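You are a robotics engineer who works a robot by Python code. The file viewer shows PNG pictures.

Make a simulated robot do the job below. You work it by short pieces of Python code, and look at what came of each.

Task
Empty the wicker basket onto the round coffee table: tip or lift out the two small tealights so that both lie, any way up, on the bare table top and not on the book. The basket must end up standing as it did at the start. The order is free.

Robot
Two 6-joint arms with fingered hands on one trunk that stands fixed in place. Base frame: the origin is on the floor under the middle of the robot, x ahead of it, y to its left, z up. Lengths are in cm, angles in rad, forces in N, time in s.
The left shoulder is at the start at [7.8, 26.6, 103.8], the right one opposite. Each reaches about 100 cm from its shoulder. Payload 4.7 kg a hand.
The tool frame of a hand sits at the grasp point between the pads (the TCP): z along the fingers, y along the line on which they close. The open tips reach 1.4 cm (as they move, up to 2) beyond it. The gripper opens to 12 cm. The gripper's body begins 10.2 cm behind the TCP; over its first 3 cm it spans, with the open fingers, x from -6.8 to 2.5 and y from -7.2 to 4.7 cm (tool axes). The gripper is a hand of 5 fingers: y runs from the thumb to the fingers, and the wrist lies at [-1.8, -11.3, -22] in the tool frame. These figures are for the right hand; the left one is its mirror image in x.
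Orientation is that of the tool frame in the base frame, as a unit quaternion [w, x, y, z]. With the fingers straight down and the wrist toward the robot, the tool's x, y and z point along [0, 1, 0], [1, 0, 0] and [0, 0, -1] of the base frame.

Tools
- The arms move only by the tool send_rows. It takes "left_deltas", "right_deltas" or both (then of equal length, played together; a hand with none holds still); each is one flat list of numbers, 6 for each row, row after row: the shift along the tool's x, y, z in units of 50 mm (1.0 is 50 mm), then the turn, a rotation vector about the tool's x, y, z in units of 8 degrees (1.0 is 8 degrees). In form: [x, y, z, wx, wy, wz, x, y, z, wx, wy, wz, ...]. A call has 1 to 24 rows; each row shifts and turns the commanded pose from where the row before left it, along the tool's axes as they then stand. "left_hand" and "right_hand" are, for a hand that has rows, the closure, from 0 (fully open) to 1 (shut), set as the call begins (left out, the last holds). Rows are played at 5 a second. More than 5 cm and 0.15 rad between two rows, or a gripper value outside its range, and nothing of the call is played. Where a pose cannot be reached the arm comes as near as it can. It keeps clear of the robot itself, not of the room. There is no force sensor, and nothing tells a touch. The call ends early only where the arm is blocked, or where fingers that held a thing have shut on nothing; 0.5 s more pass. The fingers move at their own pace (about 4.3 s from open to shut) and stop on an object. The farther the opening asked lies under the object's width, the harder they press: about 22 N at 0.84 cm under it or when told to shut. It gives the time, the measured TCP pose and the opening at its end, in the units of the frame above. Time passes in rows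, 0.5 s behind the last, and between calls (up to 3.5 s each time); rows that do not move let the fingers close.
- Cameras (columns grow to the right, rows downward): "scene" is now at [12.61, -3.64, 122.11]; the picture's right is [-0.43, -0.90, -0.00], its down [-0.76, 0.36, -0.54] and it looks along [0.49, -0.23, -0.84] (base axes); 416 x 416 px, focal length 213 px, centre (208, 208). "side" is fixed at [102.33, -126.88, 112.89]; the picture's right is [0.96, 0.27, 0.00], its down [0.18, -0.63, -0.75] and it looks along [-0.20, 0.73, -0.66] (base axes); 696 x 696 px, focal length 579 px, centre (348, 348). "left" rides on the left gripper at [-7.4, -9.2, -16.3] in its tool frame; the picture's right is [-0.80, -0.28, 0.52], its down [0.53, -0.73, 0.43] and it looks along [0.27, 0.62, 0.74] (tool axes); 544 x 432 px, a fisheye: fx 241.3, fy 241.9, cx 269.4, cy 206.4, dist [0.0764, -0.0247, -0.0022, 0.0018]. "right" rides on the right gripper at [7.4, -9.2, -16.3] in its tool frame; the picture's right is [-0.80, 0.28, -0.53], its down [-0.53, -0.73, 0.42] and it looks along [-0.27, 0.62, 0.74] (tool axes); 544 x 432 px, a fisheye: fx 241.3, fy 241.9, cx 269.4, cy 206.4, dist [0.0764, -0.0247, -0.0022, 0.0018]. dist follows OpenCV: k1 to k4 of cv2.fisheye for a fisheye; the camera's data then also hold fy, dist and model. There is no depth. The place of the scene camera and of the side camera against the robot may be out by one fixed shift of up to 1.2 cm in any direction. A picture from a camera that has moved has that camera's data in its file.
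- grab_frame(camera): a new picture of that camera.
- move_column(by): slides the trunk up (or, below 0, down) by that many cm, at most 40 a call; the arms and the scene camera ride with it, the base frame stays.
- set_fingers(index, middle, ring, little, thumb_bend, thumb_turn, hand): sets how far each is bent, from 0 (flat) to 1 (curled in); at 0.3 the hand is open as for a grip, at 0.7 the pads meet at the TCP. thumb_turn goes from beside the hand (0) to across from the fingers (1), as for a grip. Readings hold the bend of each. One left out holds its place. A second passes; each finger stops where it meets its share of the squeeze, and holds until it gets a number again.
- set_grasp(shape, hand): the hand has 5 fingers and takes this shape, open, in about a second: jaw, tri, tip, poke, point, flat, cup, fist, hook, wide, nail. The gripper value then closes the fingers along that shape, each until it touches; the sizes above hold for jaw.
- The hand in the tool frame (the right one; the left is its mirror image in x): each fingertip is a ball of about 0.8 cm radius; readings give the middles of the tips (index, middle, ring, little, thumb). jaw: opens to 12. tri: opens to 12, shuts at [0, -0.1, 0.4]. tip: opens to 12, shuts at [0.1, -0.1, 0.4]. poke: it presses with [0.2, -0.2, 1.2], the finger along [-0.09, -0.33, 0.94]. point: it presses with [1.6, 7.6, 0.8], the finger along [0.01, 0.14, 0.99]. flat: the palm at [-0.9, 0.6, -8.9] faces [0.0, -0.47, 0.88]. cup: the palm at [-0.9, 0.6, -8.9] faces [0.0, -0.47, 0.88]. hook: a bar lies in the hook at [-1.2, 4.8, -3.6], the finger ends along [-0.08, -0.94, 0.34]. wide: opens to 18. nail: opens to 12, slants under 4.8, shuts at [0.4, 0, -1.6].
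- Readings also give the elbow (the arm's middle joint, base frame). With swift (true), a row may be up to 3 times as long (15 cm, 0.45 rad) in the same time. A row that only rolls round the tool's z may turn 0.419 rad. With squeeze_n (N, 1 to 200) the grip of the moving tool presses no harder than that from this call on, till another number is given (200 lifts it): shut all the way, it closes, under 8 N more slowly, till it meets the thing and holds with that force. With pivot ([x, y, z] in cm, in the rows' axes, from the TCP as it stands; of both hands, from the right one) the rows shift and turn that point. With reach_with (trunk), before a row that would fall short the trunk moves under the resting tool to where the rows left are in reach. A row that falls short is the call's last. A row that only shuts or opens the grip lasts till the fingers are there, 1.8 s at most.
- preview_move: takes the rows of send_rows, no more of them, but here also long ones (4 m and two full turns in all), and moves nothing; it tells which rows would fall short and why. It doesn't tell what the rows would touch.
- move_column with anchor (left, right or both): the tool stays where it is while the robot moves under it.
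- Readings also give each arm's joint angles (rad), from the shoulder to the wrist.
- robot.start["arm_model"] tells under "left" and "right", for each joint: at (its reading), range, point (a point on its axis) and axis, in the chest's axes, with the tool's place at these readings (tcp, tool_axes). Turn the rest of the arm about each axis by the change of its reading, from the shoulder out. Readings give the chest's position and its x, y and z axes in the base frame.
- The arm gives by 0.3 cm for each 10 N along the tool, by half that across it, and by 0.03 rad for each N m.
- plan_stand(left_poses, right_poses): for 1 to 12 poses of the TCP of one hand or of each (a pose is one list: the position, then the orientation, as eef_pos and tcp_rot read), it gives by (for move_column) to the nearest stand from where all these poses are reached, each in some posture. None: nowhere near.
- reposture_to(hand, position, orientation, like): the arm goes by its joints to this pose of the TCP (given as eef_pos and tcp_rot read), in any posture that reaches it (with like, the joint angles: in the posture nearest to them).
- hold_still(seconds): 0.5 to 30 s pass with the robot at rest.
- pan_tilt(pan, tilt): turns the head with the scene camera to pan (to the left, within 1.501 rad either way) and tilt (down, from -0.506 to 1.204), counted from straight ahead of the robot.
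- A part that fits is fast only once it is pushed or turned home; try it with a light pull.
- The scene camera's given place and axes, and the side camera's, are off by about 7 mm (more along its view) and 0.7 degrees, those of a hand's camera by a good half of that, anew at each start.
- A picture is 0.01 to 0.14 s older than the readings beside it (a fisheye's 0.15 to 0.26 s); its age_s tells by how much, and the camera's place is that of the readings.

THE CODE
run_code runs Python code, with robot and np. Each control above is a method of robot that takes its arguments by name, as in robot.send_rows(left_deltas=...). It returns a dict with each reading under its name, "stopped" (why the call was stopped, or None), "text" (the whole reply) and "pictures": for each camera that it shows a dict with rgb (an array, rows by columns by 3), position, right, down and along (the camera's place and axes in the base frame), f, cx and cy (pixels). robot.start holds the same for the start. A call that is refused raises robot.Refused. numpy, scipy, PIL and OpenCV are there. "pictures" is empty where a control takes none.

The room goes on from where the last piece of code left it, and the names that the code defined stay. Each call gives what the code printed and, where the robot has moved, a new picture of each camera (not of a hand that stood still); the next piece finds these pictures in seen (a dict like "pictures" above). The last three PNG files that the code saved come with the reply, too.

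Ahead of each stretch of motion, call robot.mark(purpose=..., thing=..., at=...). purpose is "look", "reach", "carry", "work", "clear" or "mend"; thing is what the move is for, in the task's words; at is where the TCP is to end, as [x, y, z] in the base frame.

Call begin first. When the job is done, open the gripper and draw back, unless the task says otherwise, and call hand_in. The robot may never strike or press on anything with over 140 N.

Request:
begin()

```text
The code runs in /workdir/runs/start0.
t: 0.0
left_eef_pos: [60.0, 26.72, 68.02]
left_tcp_rot: [-0.001, 0.707, 0.708, 0.0]
left_width: 11.96
left_shape: jaw
left_bend: [0.3, 0.3, 0.3, 0.3, 0.3, 0.97]
left_fingertips: [[-0.69, 6.8, 0.37], [1.28, 6.84, 0.47], [3.29, 6.86, -0.08], [5.14, 6.61, -2.13], [-0.01, -6.89, 0.3]]
left_joint angles: [0.379, 0.213, 0.0, 2.128, 0.161, -1.84, 0.202]
left_elbow: [26.38, 34.39, 66.19]
right_eef_pos: [36.09, -45.8, 67.74]
right_tcp_rot: [-0.001, 0.707, 0.707, 0.0]
right_width: 11.92
right_shape: jaw
right_bend: [0.3, 0.3, 0.3, 0.3, 0.3, 0.97]
right_fingertips: [[0.66, 6.8, 0.38], [-1.28, 6.77, 0.52], [-3.27, 6.9, -0.03], [-5.06, 6.68, -2.2], [-0.02, -6.88, 0.3]]
right_joint angles: [-0.454, 1.318, 0.0, 2.501, 0.593, -1.04, 0.922]
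right_elbow: [-0.89, -67.39, 93.86]
trunk travel left (down, up): [-51.3, 42.7]
chest position: [0.34, -0.09, 104.08]
chest axes: [[1.0, 0.0, -0.0024], [0.0, 1.0, 0.0013], [0.0024, -0.0013, 1.0]]
head pan, tilt: [-0.443, 0.995]
at 0 s; pictures: scene, right, left, side
```

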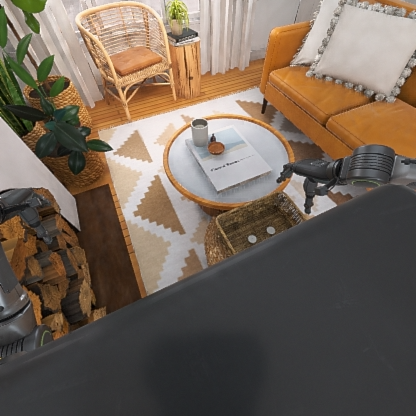

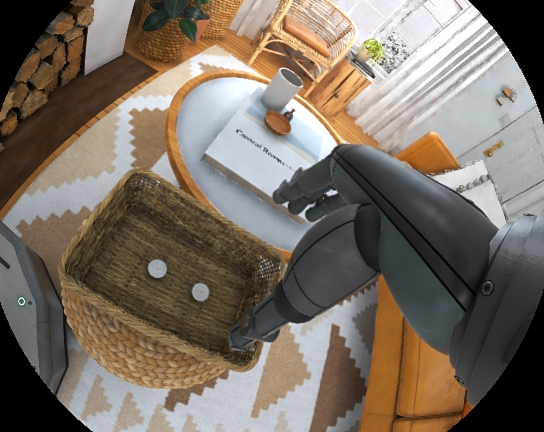

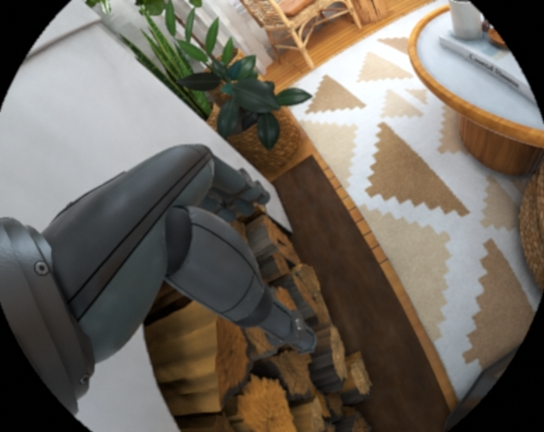

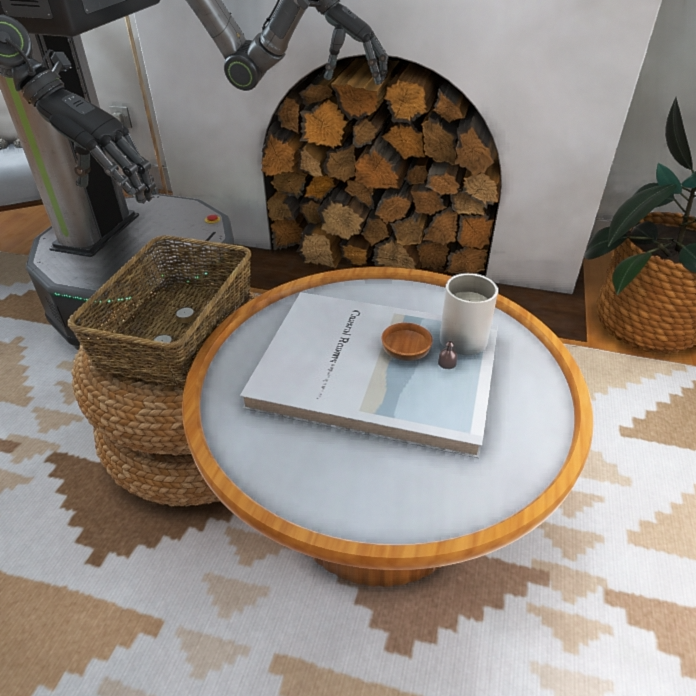

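```python
import numpy as np, cv2
from PIL import Image
S=robot.start
print(S.keys())
for k,v in S['pictures'].items():
    print(k,{a:(b if a!='rgb' else b.shape) for a,b in v.items()})
print(S['arm_model'])
def crop(p,box,s,name):
    im=Image.fromarray(p['rgb']).crop(box); im=im.resize((im.width*s,im.height*s),Image.BICUBIC); im.save(name)
P0=S['pictures']
crop(P0['right'],(40,150,320,400),4,'r.png')
crop(P0['side'],(50,210,290,410),4,'s.png')
crop(P0['scene'],(150,100,330,270),6,'c.png')
```

```text
dict_keys(['stopped', 'text', 't', 'left_eef_pos', 'left_tcp_rot', 'left_width', 'left_shape', 'left_bend', 'left_fingertips', 'left_joint angles', 'left_elbow', 'right_eef_pos', 'right_tcp_rot', 'right_width', 'right_shape', 'right_bend', 'right_fingertips', 'right_joint angles', 'right_elbow', 'trunk travel left (down, up)', 'chest position', 'chest axes', 'head pan, tilt', 'pictures', 'arm_model'])
scene {'position': array([ 12.61,  -3.64, 122.11]), 'right': array([-4.297e-01, -9.030e-01, -2.000e-04]), 'down': array([-0.7584,  0.361 , -0.5427]), 'along': array([ 0.4901, -0.2331, -0.8399]), 'f': 213.4, 'cx': 208.0, 'cy': 208.0, 'age_s': 0.041, 'rgb': (416, 416, 3)}
right {'position': array([ 27.07, -38.43,  84.12]), 'right': array([ 0.2802, -0.8038,  0.5248]), 'down': array([-0.7325, -0.5324, -0.4244]), 'along': array([ 0.6205, -0.2654, -0.7379]), 'f': 241.3, 'cx': 269.4, 'cy': 206.4, 'fy': 241.9, 'dist': array([ 0.0764, -0.0247, -0.0022,  0.0018]), 'model': 'fisheye', 'age_s': 0.165, 'rgb': (432, 544, 3)}
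left {'position': array([50.9 , 19.09, 84.21]), 'right': array([-0.2795, -0.8034, -0.5257]), 'down': array([-0.7331,  0.5321, -0.4236]), 'along': array([ 0.62  ,  0.2671, -0.7377]), 'f': 241.3, 'cx': 269.4, 'cy': 206.4, 'fy': 241.9, 'dist': array([ 0.0764, -0.0247, -0.0022,  0.0018]), 'model': 'fisheye', 'age_s': 0.209, 'rgb': (432, 544, 3)}
side {'position': array([ 102.33, -126.88,  112.89]), 'right': array([0.9632, 0.2687, 0.    ]), 'down': array([ 0.1763, -0.6319, -0.7548]), 'along': array([-0.2028,  0.727 , -0.656 ]), 'f': 578.9, 'cx': 348.0, 'cy': 348.0, 'age_s': 0.089, 'rgb': (696, 696, 3)}
{'left': {'at': [0.37891, 0.21241, 0.0, 2.12808, 0.1597, -1.8394, 0.20228], 'range': [[-1.15192, 2.96706], [-0.40143, 2.56563], [0.0, 0.0], [0.03491, 2.51327], [-2.86234, 2.86234], [-2.00713, 2.00713], [-3.00197, 3.00197]], 'point': [[6.76, 19.26, -0.48], [7.58, 26.77, -0.33], [12.33, 29.19, -11.98], [26.42, 34.47, -38.01], [35.2, 32.8, -31.73], [48.31, 28.54, -14.37], [51.64, 28.53, -18.75]], 'axis': [[0.0007, -0.9557, -0.2943], [0.9282, -0.1089, 0.3558], [0.0, 0.0, 0.0], [-0.0319, -0.976, -0.2155], [-0.5916, 0.1922, -0.783], [-0.1596, -0.9799, -0.1199], [-0.6049, 0.001, 0.7963]], 'slides': [False, False, False, False, False, False, False], 'tcp': [59.74, 26.72, -36.35], 'tool_axes': [[-0.0003, 1.0, -0.0016], [1.0, 0.0004, 0.0038], [0.0038, -0.0016, -1.0]]}, 'right': {'at': [-0.45326, 1.31825, 0.0, 2.50141, 0.59359, -1.03969, 0.92136], 'range': [[-1.15192, 2.96706], [-0.40143, 2.56563], [0.0, 0.0], [0.03491, 2.51327], [-2.86234, 2.86234], [-2.00713, 2.00713], [-3.00197, 3.00197]], 'point': [[6.76, -18.99, -0.43], [5.78, -26.48, -0.2], [2.84, -38.69, -2.75], [-1.1, -67.58, -10.03], [8.32, -62.6, -12.43], [24.32, -47.38, -14.41], [27.64, -47.39, -18.79]], 'axis': [[-0.0007, -0.955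, 0.2968], [-0.9, 0.13, 0.4161], [0.0, 0.0, 0.0], [0.3707, -0.2742, 0.8874], [0.7216, 0.6865, -0.0893], [0.6343, -0.6039, 0.4826], [0.6047, -0.0015, -0.7965]], 'slides': [False, False, False, False, False, False, False], 'tcp': [35.74, -45.64, -36.4], 'tool_axes': [[0.0001, 1.0, -0.0017], [1.0, -0.0001, 0.0036], [0.0036, -0.0017, -1.0]]}}
at 0 s; pictures: r.png, s.png, c.png
```

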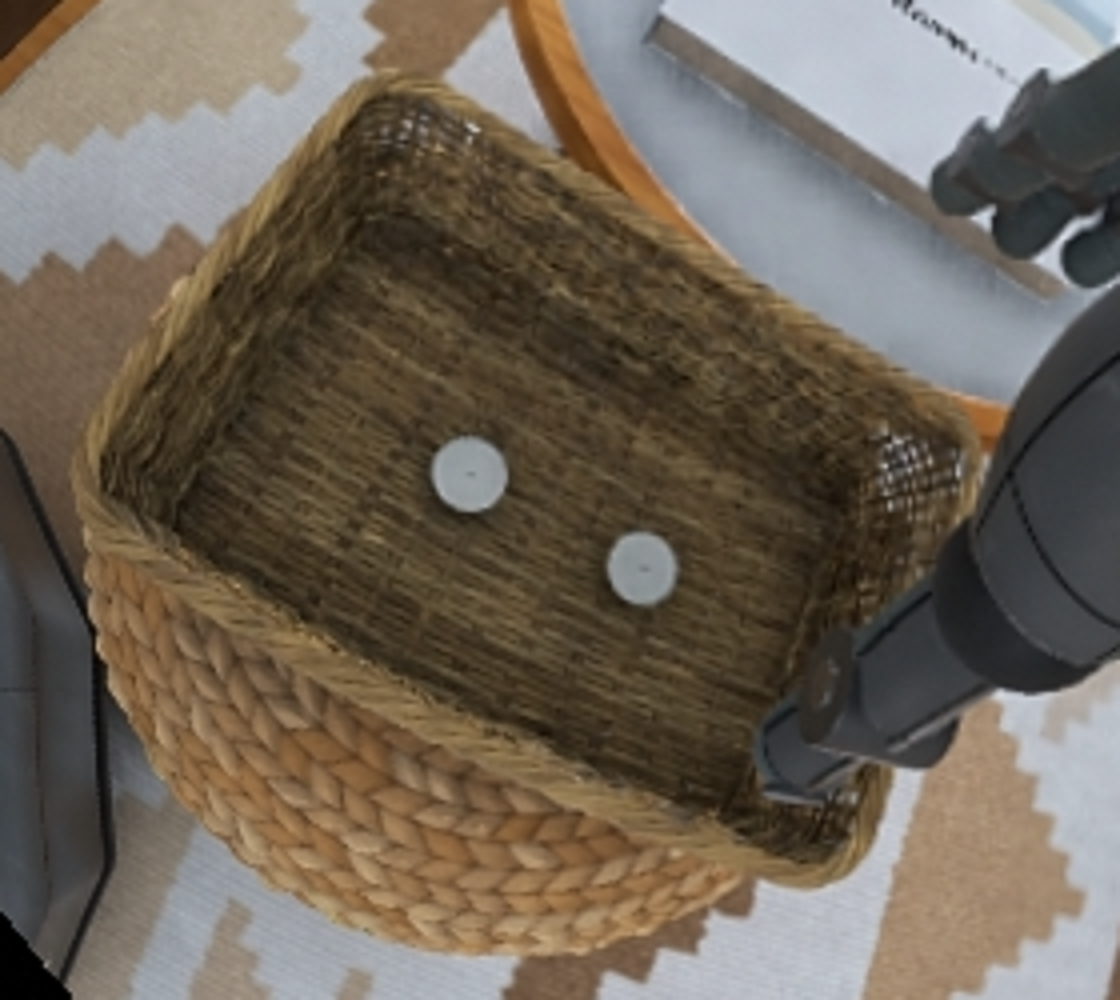

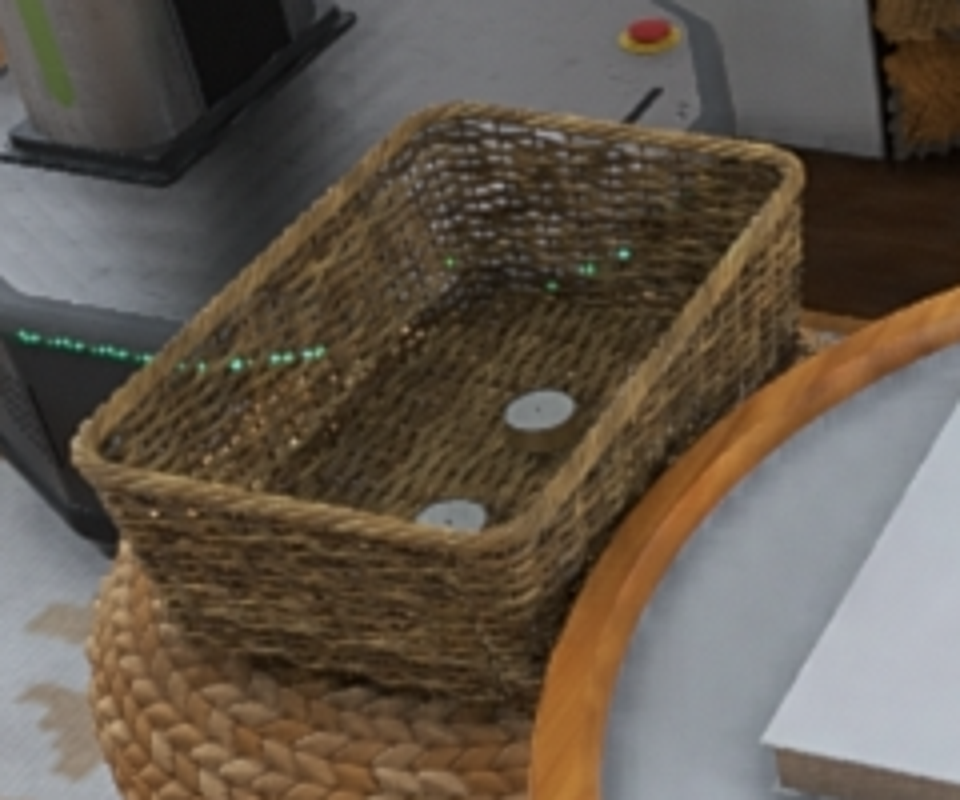

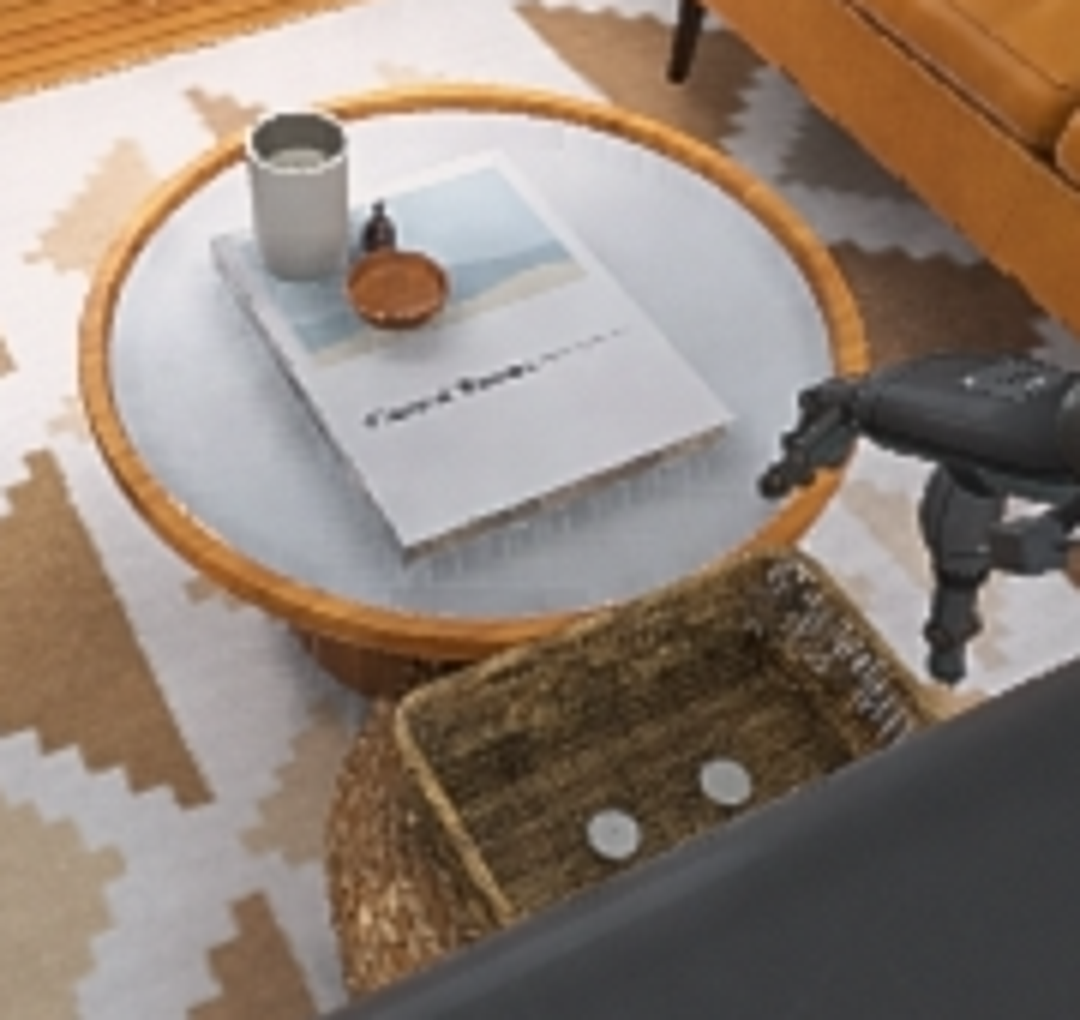

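```python
from scipy.spatial.transform import Rotation as Rot
def ray(p,u,v):
    if p.get('model')=='fisheye':
        K=np.array([[p['f'],0,p['cx']],[0,p['fy'],p['cy']],[0,0,1]])
        x,y=cv2.fisheye.undistortPoints(np.array([[[u,v]]],float),K,np.array(p['dist'],float))[0,0]
    else:
        x,y=(u-p['cx'])/p['f'],(v-p['cy'])/p['f']
    d=x*np.array(p['right'])+y*np.array(p['down'])+np.array(p['along'])
    return np.array(p['position'],float),d/np.linalg.norm(d)
def proj(p,X):
    X=np.atleast_2d(np.array(X,float))-p['position']
    c=np.stack([X@p['right'],X@p['down'],X@p['along']],1)
    if p.get('model')=='fisheye':
        r=np.hypot(c[:,0],c[:,1]); th=np.arctan2(r,c[:,2]); k=p['dist']
        td=th*(1+k[0]*th**2+k[1]*th**4+k[2]*th**6+k[3]*th**8)
        return np.stack([p['cx']+p['f']*td*c[:,0]/r,p['cy']+p['fy']*td*c[:,1]/r],1)
    return np.stack([p['cx']+p['f']*c[:,0]/c[:,2],p['cy']+p['f']*c[:,1]/c[:,2]],1)
def tri(rs):
    A=np.zeros((3,3));b=np.zeros(3)
    for o,d in rs:
        M=np.eye(3)-np.outer(d,d);A+=M;b+=M@o
    X=np.linalg.solve(A,b)
    return X.round(2),[round(float(np.linalg.norm(np.cross(X-o,d))),2) for o,d in rs]
def onz(r,z):
    o,d=r; return (o+d*(z-o[2])/d[2]).round(2)
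R_=lambda u,v:ray(P0['right'],40+u/4-.5+.125,150+v/4-.5+.125)
S_=lambda u,v:ray(P0['side'],50+u/4-.5+.125,210+v/4-.5+.125)
C_=lambda u,v:ray(P0['scene'],150+u/6-.5+.08,100+v/6-.5+.08)
for n,rs in dict(A=[R_(469,474),S_(539,410),C_(613,834)],B=[R_(642,568),S_(451,520),C_(725,782)]).items():
    print(n,tri(rs),tri(rs[:2]),tri(rs[1:]))
print('rim far-left',tri([R_(385,75),S_(797,160),C_(400,705)]))
print('rim far-right',tri([R_(975,415),S_(515,545),C_(785,548)]))
print('rim near-left',tri([R_(80,490),S_(440,105)]))
print('rim near-right',tri([R_(850,880),S_(78,455)]))
s=lambda u,v:ray(P0['side'],u,v)
print('book nl',tri([R_(662,12),s(300,292.5),C_(405,546)]))
print('book nr',tri([S_(762,742),C_(735,418)]))
print('book fr',tri([s(482,445),C_(500,150)]))
crop(P0['side'],(170,250,610,590),3,'s.png')
crop(P0['right'],(130,245,230,315),10,'r.png')
crop(P0['side'],(140,295,210,355),14,'s2.png')
```

```text
A (array([ 39.95, -38.54,  34.8 ]), [0.68, 0.15, 0.55]) (array([ 39.63, -38.48,  34.57]), [0.39, 0.39]) (array([ 40.32, -38.53,  34.99]), [0.16, 0.16])
B (array([ 40.  , -48.46,  34.91]), [0.71, 0.24, 0.5]) (array([ 39.7 , -48.43,  34.72]), [0.45, 0.45]) (array([ 40.38, -48.41,  35.07]), [0.1, 0.1])
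rim far-left (array([ 51.11, -25.86,  45.09]), [0.99, 0.25, 0.81])
rim far-right (array([ 51.76, -59.03,  44.76]), [0.21, 0.07, 0.26])
rim near-left (array([ 28.6 , -25.83,  44.86]), [0.62, 0.62])
rim near-right (array([ 28.65, -59.39,  45.3 ]), [0.58, 0.58])
book nl (array([ 65.96, -34.02,  41.89]), [0.48, 0.15, 0.4])
book nr (array([ 66.21, -65.14,  42.21]), [0.18, 0.18])
book fr (array([106.79, -64.93,  41.88]), [0.06, 0.06])
at 0 s; pictures: s.png, r.png, s2.png
```

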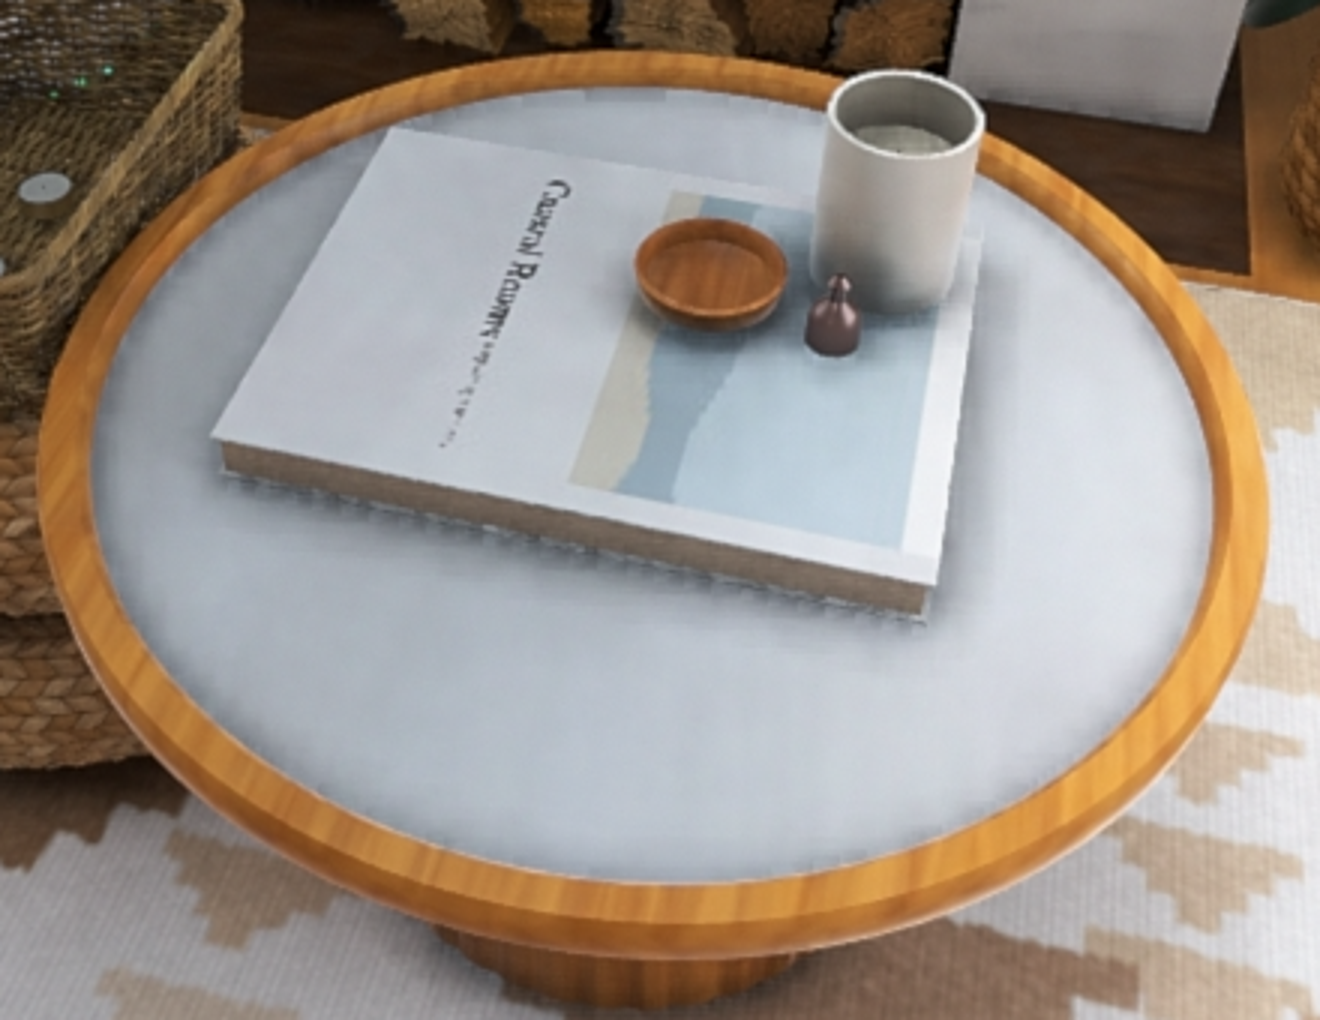

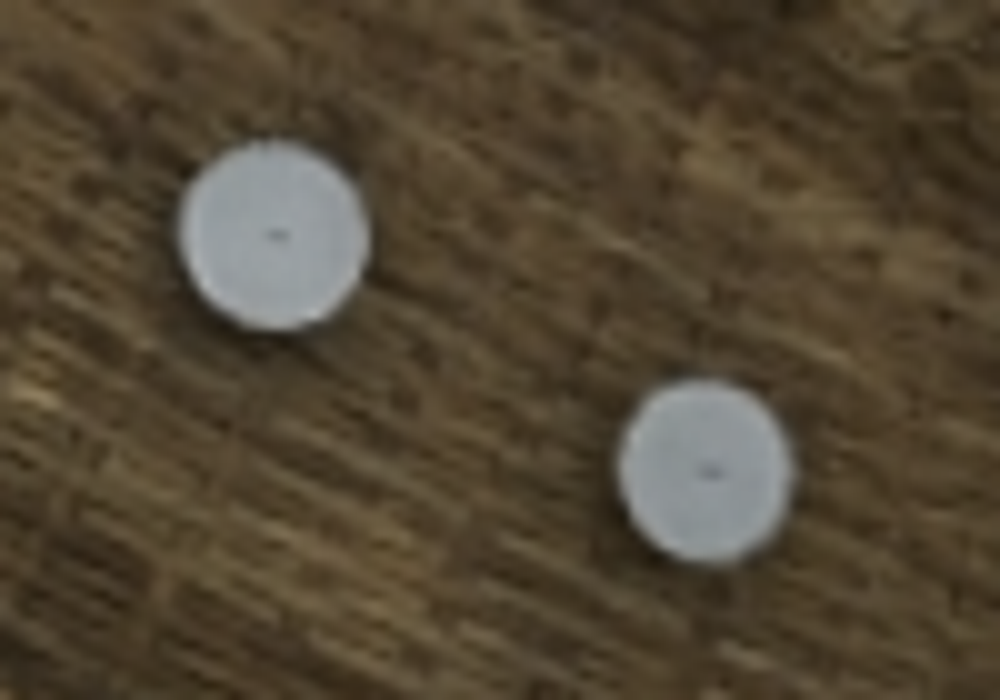

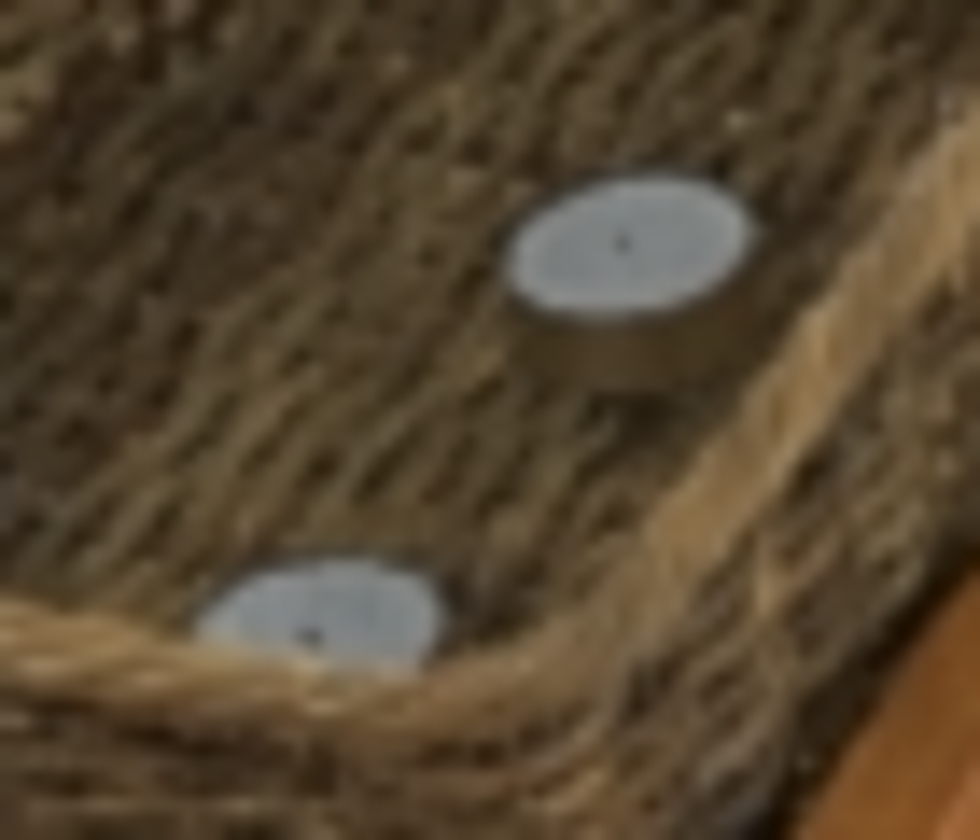

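```python
T_=lambda u,v:ray(P0['side'],170+(u+.5)/3-.5,250+(v+.5)/3-.5)
inner=[(92,470),(110,365),(170,250),(270,175),(380,128),(500,98),(650,87),(800,105),(1050,215),(1150,320),(1205,430),(1212,520),(1180,650),(1050,780),(850,865),(680,884),(480,860),(300,780),(160,660)]
innerC=[(110,360),(130,260),(200,180),(420,112),(560,122),(700,170),(800,260),(835,360),(740,545),(620,598),(480,620),(350,600),(220,540),(140,450)]
def fitc(P):
    A=np.c_[2*P[:,:2],np.ones(len(P))];b=(P[:,:2]**2).sum(1);c=np.linalg.lstsq(A,b,rcond=None)[0];r=np.sqrt(c[2]+c[0]**2+c[1]**2)
    return c[:2].round(1),round(r,1),np.std(np.linalg.norm(P[:,:2]-c[:2],axis=1)).round(2)
for z in [38,39,40,41,42]:
    print(z,fitc(np.array([onz(T_(*q),z) for q in inner])),fitc(np.array([onz(C_(*q),z) for q in innerC])))
# book thickness
for top,bot in [((212,435),(222,476)),((937,583),(927,622))]:
    X=onz(T_(*top),42.0); print(X,[ (z,onz(T_(*bot),z)) for z in (39.5,39,38.5,38)])
# tealight size
U_=lambda u,v:ray(P0['side'],140+(u+.5)/14-.5,295+(v+.5)/14-.5)
print(onz(U_(505,268),34.8),onz(U_(755,230),34.8),onz(U_(630,320),34.8),[onz(U_(645,395),z) for z in (33.6,33.3,33)])
q0=[0,.7071,.7071,0]
def qyaw(a,lean=0):
    R=Rot.from_euler('z',a,degrees=True)*Rot.from_quat([.7071,.7071,0,0])*Rot.from_euler('x',lean,degrees=True)
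    x,y,z,w=R.as_quat();return [w,x,y,z]
for p in [(40,-38.5,35),(40,-48.5,35),(40,-38.5,52),(40,-48.5,52),(60,-45,41),(60,-55,41),(76,-26,41),(84,-25,41),(76,-73,41),(84,-74,41)]:
    out=[]
    for a in (-60,-30,0,30,60,90):
        r=robot.plan_stand(right_poses=[list(p)+qyaw(a)])
        out.append((a,r.get('by')))
    print(p,out)
print(r['text'])
```

```text
38 (array([ 88.2, -50.8]), np.float64(33.6), np.float64(0.28)) (array([ 89.7, -52.6]), np.float64(33.4), np.float64(0.36))
39 (array([ 88.4, -51.8]), np.float64(33.1), np.float64(0.27)) (array([ 88.8, -52. ]), np.float64(33.0), np.float64(0.36))
40 (array([ 88.5, -52.8]), np.float64(32.7), np.float64(0.27)) (array([ 87.9, -51.4]), np.float64(32.6), np.float64(0.36))
41 (array([ 88.7, -53.8]), np.float64(32.2), np.float64(0.26)) (array([ 87. , -50.8]), np.float64(32.2), np.float64(0.35))
42 (array([ 88.9, -54.8]), np.float64(31.8), np.float64(0.26)) (array([ 86. , -50.3]), np.float64(31.8), np.float64(0.35))
[ 65.96 -64.97  42.  ] [(39.5, array([ 66.57, -65.67,  39.5 ])), (39, array([ 66.32, -65.26,  39.  ])), (38.5, array([ 66.08, -64.84,  38.5 ])), (38, array([ 65.83, -64.42,  38.  ]))]
[106.81 -64.77  42.  ] [(39.5, array([106.73, -65.39,  39.5 ])), (39, array([106.76, -64.97,  39.  ])), (38.5, array([106.79, -64.56,  38.5 ])), (38, array([106.82, -64.14,  38.  ]))]
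[ 38.44 -39.44  34.8 ] [ 41.78 -37.48  34.8 ] [ 40.97 -40.11  34.8 ] [array([ 41.16, -40.45,  33.6 ]), array([ 40.93, -40.12,  33.3 ]), array([ 40.7, -39.8,  33. ])]
(40, -38.5, 35) [(-60, 0.0), (-30, 0.0), (0, 0.0), (30, 0.0), (60, 0.0), (90, -10.0)]
(40, -48.5, 35) [(-60, 0.0), (-30, 0.0), (0, 0.0), (30, 0.0), (60, -10.0), (90, -20.0)]
(40, -38.5, 52) [(-60, 0.0), (-30, 0.0), (0, 0.0), (30, 0.0), (60, 0.0), (90, 0.0)]
(40, -48.5, 52) [(-60, 0.0), (-30, 0.0), (0, 0.0), (30, 0.0), (60, 0.0), (90, 0.0)]
(60, -45, 41) [(-60, -10.0), (-30, -10.0), (0, -10.0), (30, -10.0), (60, -30.0), (90, -40.0)]
(60, -55, 41) [(-60, -10.0), (-30, -10.0), (0, -10.0), (30, -20.0), (60, -40.0), (90, -40.0)]
(76, -26, 41) [(-60, -30.0), (-30, -30.0), (0, -30.0), (30, -40.0), (60, -40.0), (90, None)]
(84, -25, 41) [(-60, -40.0), (-30, -40.0), (0, -40.0), (30, -40.0), (60, None), (90, None)]
(76, -73, 41) [(-60, None), (-30, None), (0, None), (30, None), (60, None), (90, None)]
(84, -74, 41) [(-60, None), (-30, None), (0, None), (30, None), (60, None), (90, None)]
by: None
at 0 s; pictures: scene, side
```

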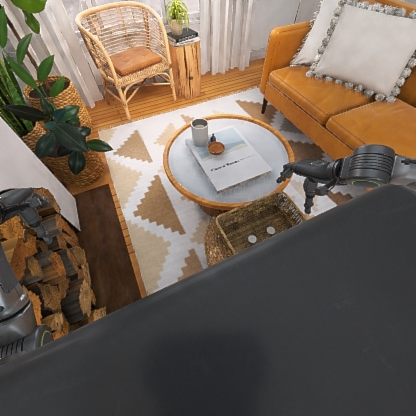

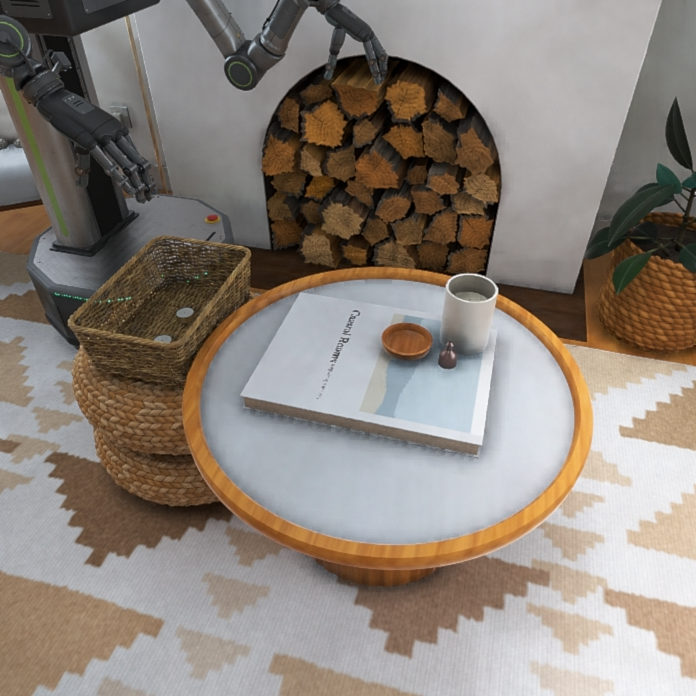

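```python
print('wall base',onz(s(575,292),0),onz(s(265,248),0),onz(s(485,275),0),onz(s(330,268),0))
print('floor corners',[onz(R_(*q),33.3) for q in [(375,215),(175,520),(835,490),(745,790)]])
M=S['arm_model']['right']
def fk(q):
    T=np.eye(4)
    for a,p,ax,qq in zip(M['at'],M['point'],M['axis'],q):
        R=Rot.from_rotvec(np.array(ax)*(qq-a)).as_matrix();Ti=np.eye(4);Ti[:3,:3]=R;Ti[:3,3]=np.array(p)-R@p;T=T@Ti
    return T[:3,:3]@M['tcp']+T[:3,3],T[:3,:3]@np.array(M['tool_axes']).T
from scipy.optimize import least_squares
def Ryaw(a,lean=0): return Rot.from_euler('z',a,degrees=True)*Rot.from_quat([.7071,.7071,0,0])*Rot.from_euler('x',lean,degrees=True)
def ik(p,R,dz,q0):
    c=np.array(S['chest position'])+[0,0,dz]
    def f(q):
        pp,RR=fk(q);return np.r_[pp+c-p,30*Rot.from_matrix(RR@R.as_matrix().T).as_rotvec(),q[2]]
    r=least_squares(f,q0);return r.x.round(2),round(np.linalg.norm(r.fun),2)
for dz in (-12,-16,-20):
    q=np.array(M['at']);print(dz)
    for p,a in [((40,-38.5,50),0),((40,-38.5,35.3),0),((40,-38.5,51),-10),((61,-46,51),-55),((61,-46,40.7),-60),((40,-48.5,51),0),((40,-48.5,35.3),0),((61,-55.5,51),-55),((61,-55.5,40.7),-60)]:
        q,e=ik(np.array(p),Ryaw(a),dz,q);print(' ',p,a,q,e)
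```

```text
wall base [132.89  46.14   0.  ] [22.57 44.43  0.  ] [102.92  48.3    0.  ] [49.72 38.04  0.  ]
floor corners [array([ 49.12, -27.01,  33.3 ]), array([ 29.94, -27.45,  33.3 ]), array([ 49.16, -57.67,  33.3 ]), array([ 31.21, -58.82,  33.3 ])]
-12
  (40, -38.5, 50) 0 [-0.21  0.68  0.    2.46  0.47 -1.49  0.47] 0.0
  (40, -38.5, 35.3) 0 [-0.32  0.4  -0.    2.12  0.33 -1.14  0.13] 0.0
  (40, -38.5, 51) -10 [-0.17  0.61 -0.    2.51  0.35 -1.64  0.58] 0.0
  (61, -46, 51) -55 [ 0.35  0.44  0.    1.88 -0.1  -1.87  0.94] 0.0
  (61, -46, 40.7) -60 [ 0.27  0.33  0.    1.69 -0.23 -1.64  1.04] 0.0
  (40, -48.5, 51) 0 [-0.35  1.13  0.    2.31  0.67 -1.05  0.65] 0.0
  (40, -48.5, 35.3) 0 [-0.34  0.69 -0.    1.98  0.55 -0.93  0.2 ] 0.0
  (61, -55.5, 51) -55 [ 0.31  0.67  0.    1.77  0.13 -1.72  1.01] 0.0
  (61, -55.5, 40.7) -60 [ 0.26  0.53  0.    1.58 -0.03 -1.53  1.07] 0.0
-16
  (40, -38.5, 50) 0 [-0.15  0.79  0.    2.54  0.55 -1.56  0.59] 0.0
  (40, -38.5, 35.3) 0 [-0.3   0.46  0.    2.23  0.35 -1.24  0.21] 0.0
  (40, -38.5, 51) -10 [-0.1   0.72 -0.    2.58  0.44 -1.74  0.7 ] 0.0
  (61, -46, 51) -55 [ 0.39  0.48 -0.    1.94 -0.06 -1.97  0.94] 0.0
  (61, -46, 40.7) -60 [ 0.3   0.36 -0.    1.76 -0.2  -1.75  1.02] 0.0
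  (40, -48.5, 51) 0 [-0.36  1.3  -0.    2.36  0.7  -1.01  0.79] 0.0
  (40, -48.5, 35.3) 0 [-0.35  0.78 -0.    2.08  0.56 -0.99  0.3 ] 0.0
  (61, -55.5, 51) -55 [ 0.35  0.72  0.    1.82  0.19 -1.81  1.02] 0.0
  (61, -55.5, 40.7) -60 [ 0.28  0.57  0.    1.66  0.01 -1.62  1.06] 0.0
-20
  (40, -38.5, 50) 0 [-0.08  0.92  0.    2.6   0.65 -1.61  0.73] 0.0
  (40, -38.5, 35.3) 0 [-0.28  0.53  0.    2.32  0.38 -1.34  0.29] 0.0
  (40, -38.5, 51) -10 [-0.01  0.84  0.    2.65  0.57 -1.82  0.85] 0.0
  (61, -46, 51) -55 [ 0.45  0.53  0.    1.98 -0.01 -2.06  0.95] 0.0
  (61, -46, 40.7) -60 [ 0.34  0.4  -0.    1.83 -0.17 -1.85  1.  ] 0.0
  (40, -48.5, 51) 0 [-0.41  1.52  0.    2.41  0.72 -0.9   0.99] 0.0
  (40, -48.5, 35.3) 0 [-0.35  0.88  0.    2.17  0.59 -1.03  0.41] 0.0
  (61, -55.5, 51) -55 [ 0.39  0.77 -0.    1.86  0.25 -1.88  1.04] 0.0
  (61, -55.5, 40.7) -60 [ 0.31  0.62 -0.    1.73  0.06 -1.72  1.06] 0.0
at 0 s; pictures: none, as the robot has not moved
```

```python
for dz in (0,-7):
    q=np.array(M['at']);print(dz)
    for p,a in [((40,-38.5,50),0),((40,-38.5,35.3),0),((40,-38.5,51),-10),((61,-46,51),-55),((61,-46,40.7),-60),((40,-48.5,51),0),((40,-48.5,35.3),0),((61,-55.5,51),-55),((61,-55.5,40.7),-60)]:
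        q,e=ik(np.array(p),Ryaw(a),dz,q);print(' ',p,a,q,e)
def Rq(q): return Rot.from_quat([q[1],q[2],q[3],q[0]])
cmd=[np.array(S['right_eef_pos'],float),Rq(S['right_tcp_rot'])]
def rows_for(poses,start=None):
    p,R=start or cmd;out=[]
    for p2,R2 in poses:
        p2=np.array(p2,float)
        out+=list(R.inv().apply(p2-p)/5)+list(np.degrees((R.inv()*R2).as_rotvec())/8);p,R=p2,R2
    return [float(v) for v in out]
W=[((40,-38.5,50),0),((40,-38.5,35.0),0),((40,-38.5,50),0),((61,-46,50),-55),((61,-46,40.3),-60),((61,-46,50),-55),((40,-48.5,50),0),((40,-48.5,35.0),0),((40,-48.5,50),0),((61,-55.5,50),-55),((61,-55.5,40.3),-60)]
print(robot.preview_move(right_deltas=rows_for([(p,Ryaw(a)) for p,a in W]))['text'])
```

```text
0
  (40, -38.5, 50) 0 [-0.31  0.44 -0.    2.19  0.34 -1.21  0.18] 0.0
  (40, -38.5, 35.3) 0 [-0.31  0.28 -0.    1.77  0.32 -0.82 -0.05] 0.0
  (40, -38.5, 51) -10 [-0.3   0.38  0.    2.24  0.19 -1.3   0.33] 0.0
  (61, -46, 51) -55 [ 0.25  0.33  0.    1.67 -0.2  -1.55  0.98] 0.0
  (61, -46, 40.7) -60 [ 0.24  0.26  0.    1.38 -0.32 -1.31  1.13] 0.0
  (40, -48.5, 51) 0 [-0.35  0.77 -0.    2.07  0.56 -0.98  0.29] 0.0
  (40, -48.5, 35.3) 0 [-0.29  0.5  -0.    1.64  0.56 -0.71 -0.08] 0.0
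  (61, -55.5, 51) -55 [ 0.24  0.53 -0.    1.56 -0.01 -1.44  1.  ] 0.0
  (61, -55.5, 40.7) -60 [ 0.25  0.42  0.    1.26 -0.15 -1.21  1.11] 0.0
-7
  (40, -38.5, 50) 0 [-0.26  0.56 -0.    2.36  0.4  -1.38  0.33] 0.0
  (40, -38.5, 35.3) 0 [-0.33  0.34  0.    1.99  0.31 -1.01  0.05] 0.0
  (40, -38.5, 51) -10 [-0.24  0.5  -0.    2.41  0.26 -1.5   0.46] 0.0
  (61, -46, 51) -55 [ 0.3   0.39  0.    1.81 -0.14 -1.74  0.95] 0.0
  (61, -46, 40.7) -60 [ 0.25  0.3  -0.    1.57 -0.27 -1.51  1.07] 0.0
  (40, -48.5, 51) 0 [-0.35  0.95 -0.    2.22  0.61 -1.05  0.49] 0.0
  (40, -48.5, 35.3) 0 [-0.33  0.6   0.    1.85  0.54 -0.85  0.08] 0.0
  (61, -55.5, 51) -55 [ 0.27  0.61 -0.    1.7   0.07 -1.61  1.  ] 0.0
  (61, -55.5, 40.7) -60 [ 0.25  0.48 -0.    1.46 -0.08 -1.4   1.08] 0.0
every row is in reach
right fingertips at the last pose, as now bent (base frame): [[64.9, -61.0, 40.0], [63.2, -62.0, 39.9], [61.5, -63.1, 40.4], [59.9, -63.8, 42.6], [57.5, -49.5, 40.1]]
at 0 s; pictures: scene, side
```

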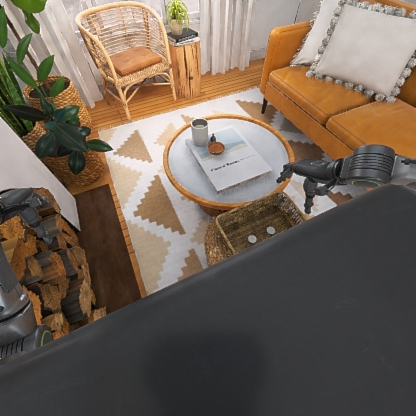

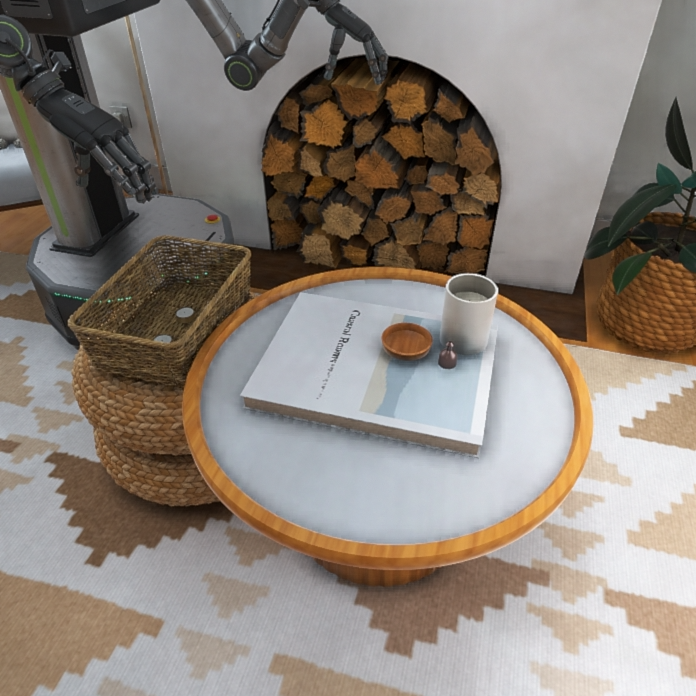

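```python
from scipy.interpolate import PchipInterpolator
state={'yaw':0.0}
def path(wps,n):
    pts=np.array([list(cmd[0])+[state['yaw']]]+[list(p)+[a] for p,a in wps],float)
    d=np.r_[0,np.cumsum(np.linalg.norm(np.diff(pts*[1,1,1,.25],axis=0),axis=1)+1e-6)]
    f=PchipInterpolator(d/d[-1],pts)
    t=np.arange(1,n+1)/n; u=0.35*t+0.65*(3*t**2-2*t**3)
    return f(u)
def go(wps,n,hand=None,extra=0,**kw):
    Q=path(wps,n);poses=[(q[:3],Ryaw(q[3])) for q in Q]
    rows=rows_for(poses)+[0.0]*6*extra
    if hand is not None: kw['right_hand']=hand
    r=robot.send_rows(right_deltas=rows,**kw)
    cmd[0],cmd[1]=poses[-1];state['yaw']=Q[-1,3]
    show(r);return r
def show(r):
    print({k:r[k] for k in r if k in('stopped','t','chest position') or k.startswith('right_')})
robot.mark(purpose='reach',thing='first tealight',at=[39.9,-38.3,35.3])
r=go([((39.4,-39.2,50),0),((39.8,-38.3,40.5),0)],13,hand=0.46)
```

```text
{'stopped': None, 't': 3.2, 'right_eef_pos': [40.0, -38.28, 40.66], 'right_tcp_rot': [-0.001, 0.707, 0.707, 0.0], 'right_width': 6.46, 'right_shape': 'jaw', 'right_bend': [0.48, 0.48, 0.48, 0.48, 0.48, 1.0], 'right_fingertips': [[0.7, 4.06, 0.44], [-1.21, 4.13, 0.55], [-3.29, 4.23, 0.03], [-5.06, 4.45, -1.36], [0.0, -4.19, 0.38]], 'right_joint angles': [-0.325, 0.314, 0.0, 1.934, 0.304, -0.96, 0.019], 'right_elbow': [-4.32, -39.29, 64.3], 'chest position': [0.37, 0.01, 104.18]}
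at 3 s; pictures: scene, right, side
```

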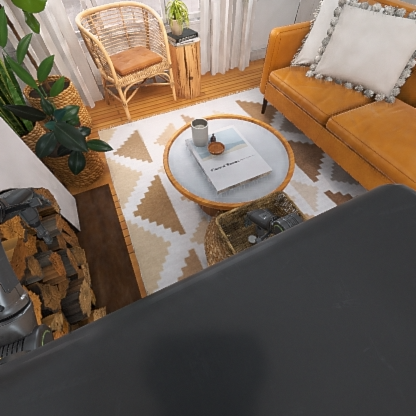

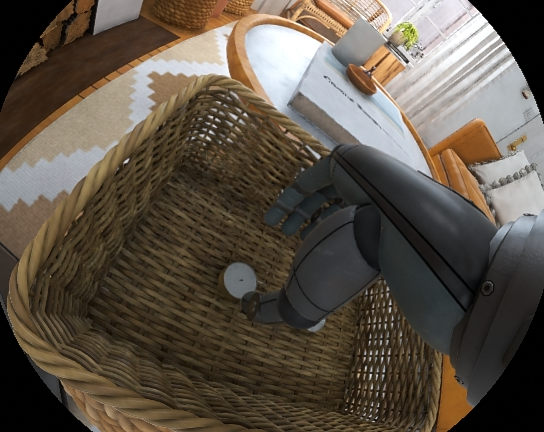

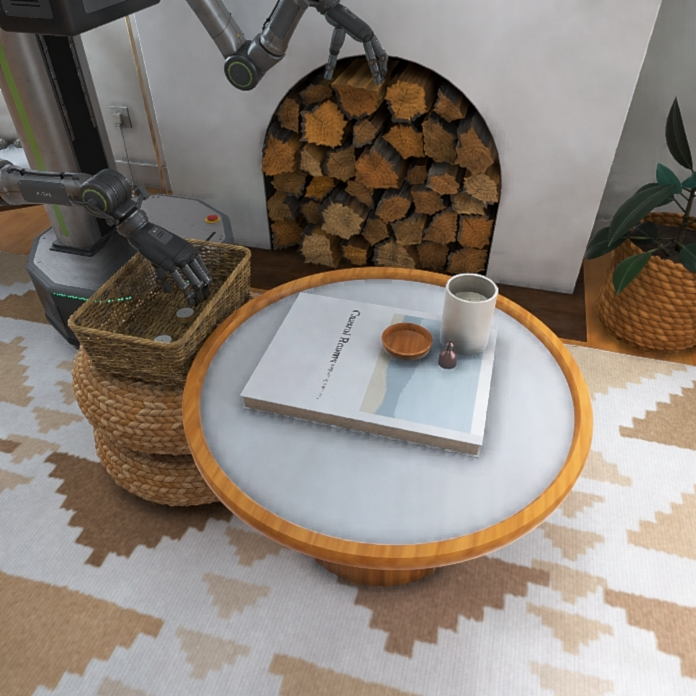

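```python
P1=dict(seen); r1=r
from PIL import ImageDraw
def tips(r): return np.array(r['right_eef_pos'])+Rq(r['right_tcp_rot']).apply(r['right_fingertips'])
def over(p,box,sc,name,pts=(),gain=1.0):
    im=Image.fromarray(np.clip(p['rgb']*gain,0,255).astype(np.uint8)).crop(box); im=im.resize((im.width*sc,im.height*sc),Image.BICUBIC);d=ImageDraw.Draw(im)
    if len(pts):
        for u,v in proj(p,pts):
            x,y=(u-box[0]+.5)*sc,(v-box[1]+.5)*sc; d.ellipse((x-3,y-3,x+3,y+3),fill='red')
    im.save(name)
def blob(p,u,v,w=28):
    a=p['rgb'][v-w:v+w,u-w:u+w].astype(np.float32)[...,2]
    a=cv2.resize(a,None,fx=8,fy=8,interpolation=cv2.INTER_CUBIC)
    hi=np.median(a[w*8-40:w*8+40,w*8-40:w*8+40]);lo=np.percentile(a,25)
    m=(a>(hi+lo)/2).astype(np.uint8)
    cs,_=cv2.findContours(m,cv2.RETR_EXTERNAL,cv2.CHAIN_APPROX_NONE)
    c=[c for c in cs if cv2.pointPolygonTest(c,(w*8,w*8),False)>=0][0][:,0]
    return (c+.5)/8-.5+[u-w,v-w]
c0=blob(P0['right'],157,268);c1=blob(P1['right'],240,280);cB=blob(P0['right'],200,292)
print(tri([ray(P0['right'],*c0.mean(0)),ray(P1['right'],*c1.mean(0))]))
def fitc(P):
    A=np.c_[2*P[:,:2],np.ones(len(P))];b=(P[:,:2]**2).sum(1);c=np.linalg.lstsq(A,b,rcond=None)[0];r=np.sqrt(c[2]+c[0]**2+c[1]**2)
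    return c[:2].round(2),round(float(r),2),round(float(np.std(np.linalg.norm(P[:,:2]-c[:2],axis=1))),3)
for z in (34,34.5,35,35.5):
    print(z,[fitc(np.array([onz(ray(p,*q),z) for q in c[::8]])) for p,c in ((P0['right'],c0),(P1['right'],c1),(P0['right'],cB))])
print(tri([ray(P1['right'],*c1.mean(0)),S_(539,410)]))
wr=np.array(r['right_eef_pos'])+Rq(r['right_tcp_rot']).apply([-1.8,-11.3,-22])
over(P1['right'],(200,170,360,350),6,'r.png',tips(r),1.6)
over(P1['side'],(60,160,260,360),5,'s.png',np.vstack([tips(r),wr,P1['right']['position']]),1.4)
```

```text
(array([ 39.43, -38.75,  34.21]), [0.0, 0.0])
34 [(array([ 39.5 , -38.76]), 1.89, 0.02), (array([ 39.57, -38.84]), 1.85, 0.092), (array([ 39.56, -48.87]), 1.89, 0.026)]
34.5 [(array([ 39.38, -38.75]), 1.88, 0.019), (array([ 39.38, -38.66]), 1.81, 0.09), (array([ 39.44, -48.76]), 1.87, 0.026)]
35 [(array([ 39.26, -38.75]), 1.86, 0.019), (array([ 39.19, -38.49]), 1.77, 0.088), (array([ 39.31, -48.66]), 1.85, 0.027)]
35.5 [(array([ 39.13, -38.75]), 1.84, 0.019), (array([ 39.  , -38.31]), 1.73, 0.086), (array([ 39.19, -48.55]), 1.83, 0.026)]
(array([ 39.59, -38.41,  34.57]), [0.37, 0.37])
at 3 s; pictures: r.png, s.png
```

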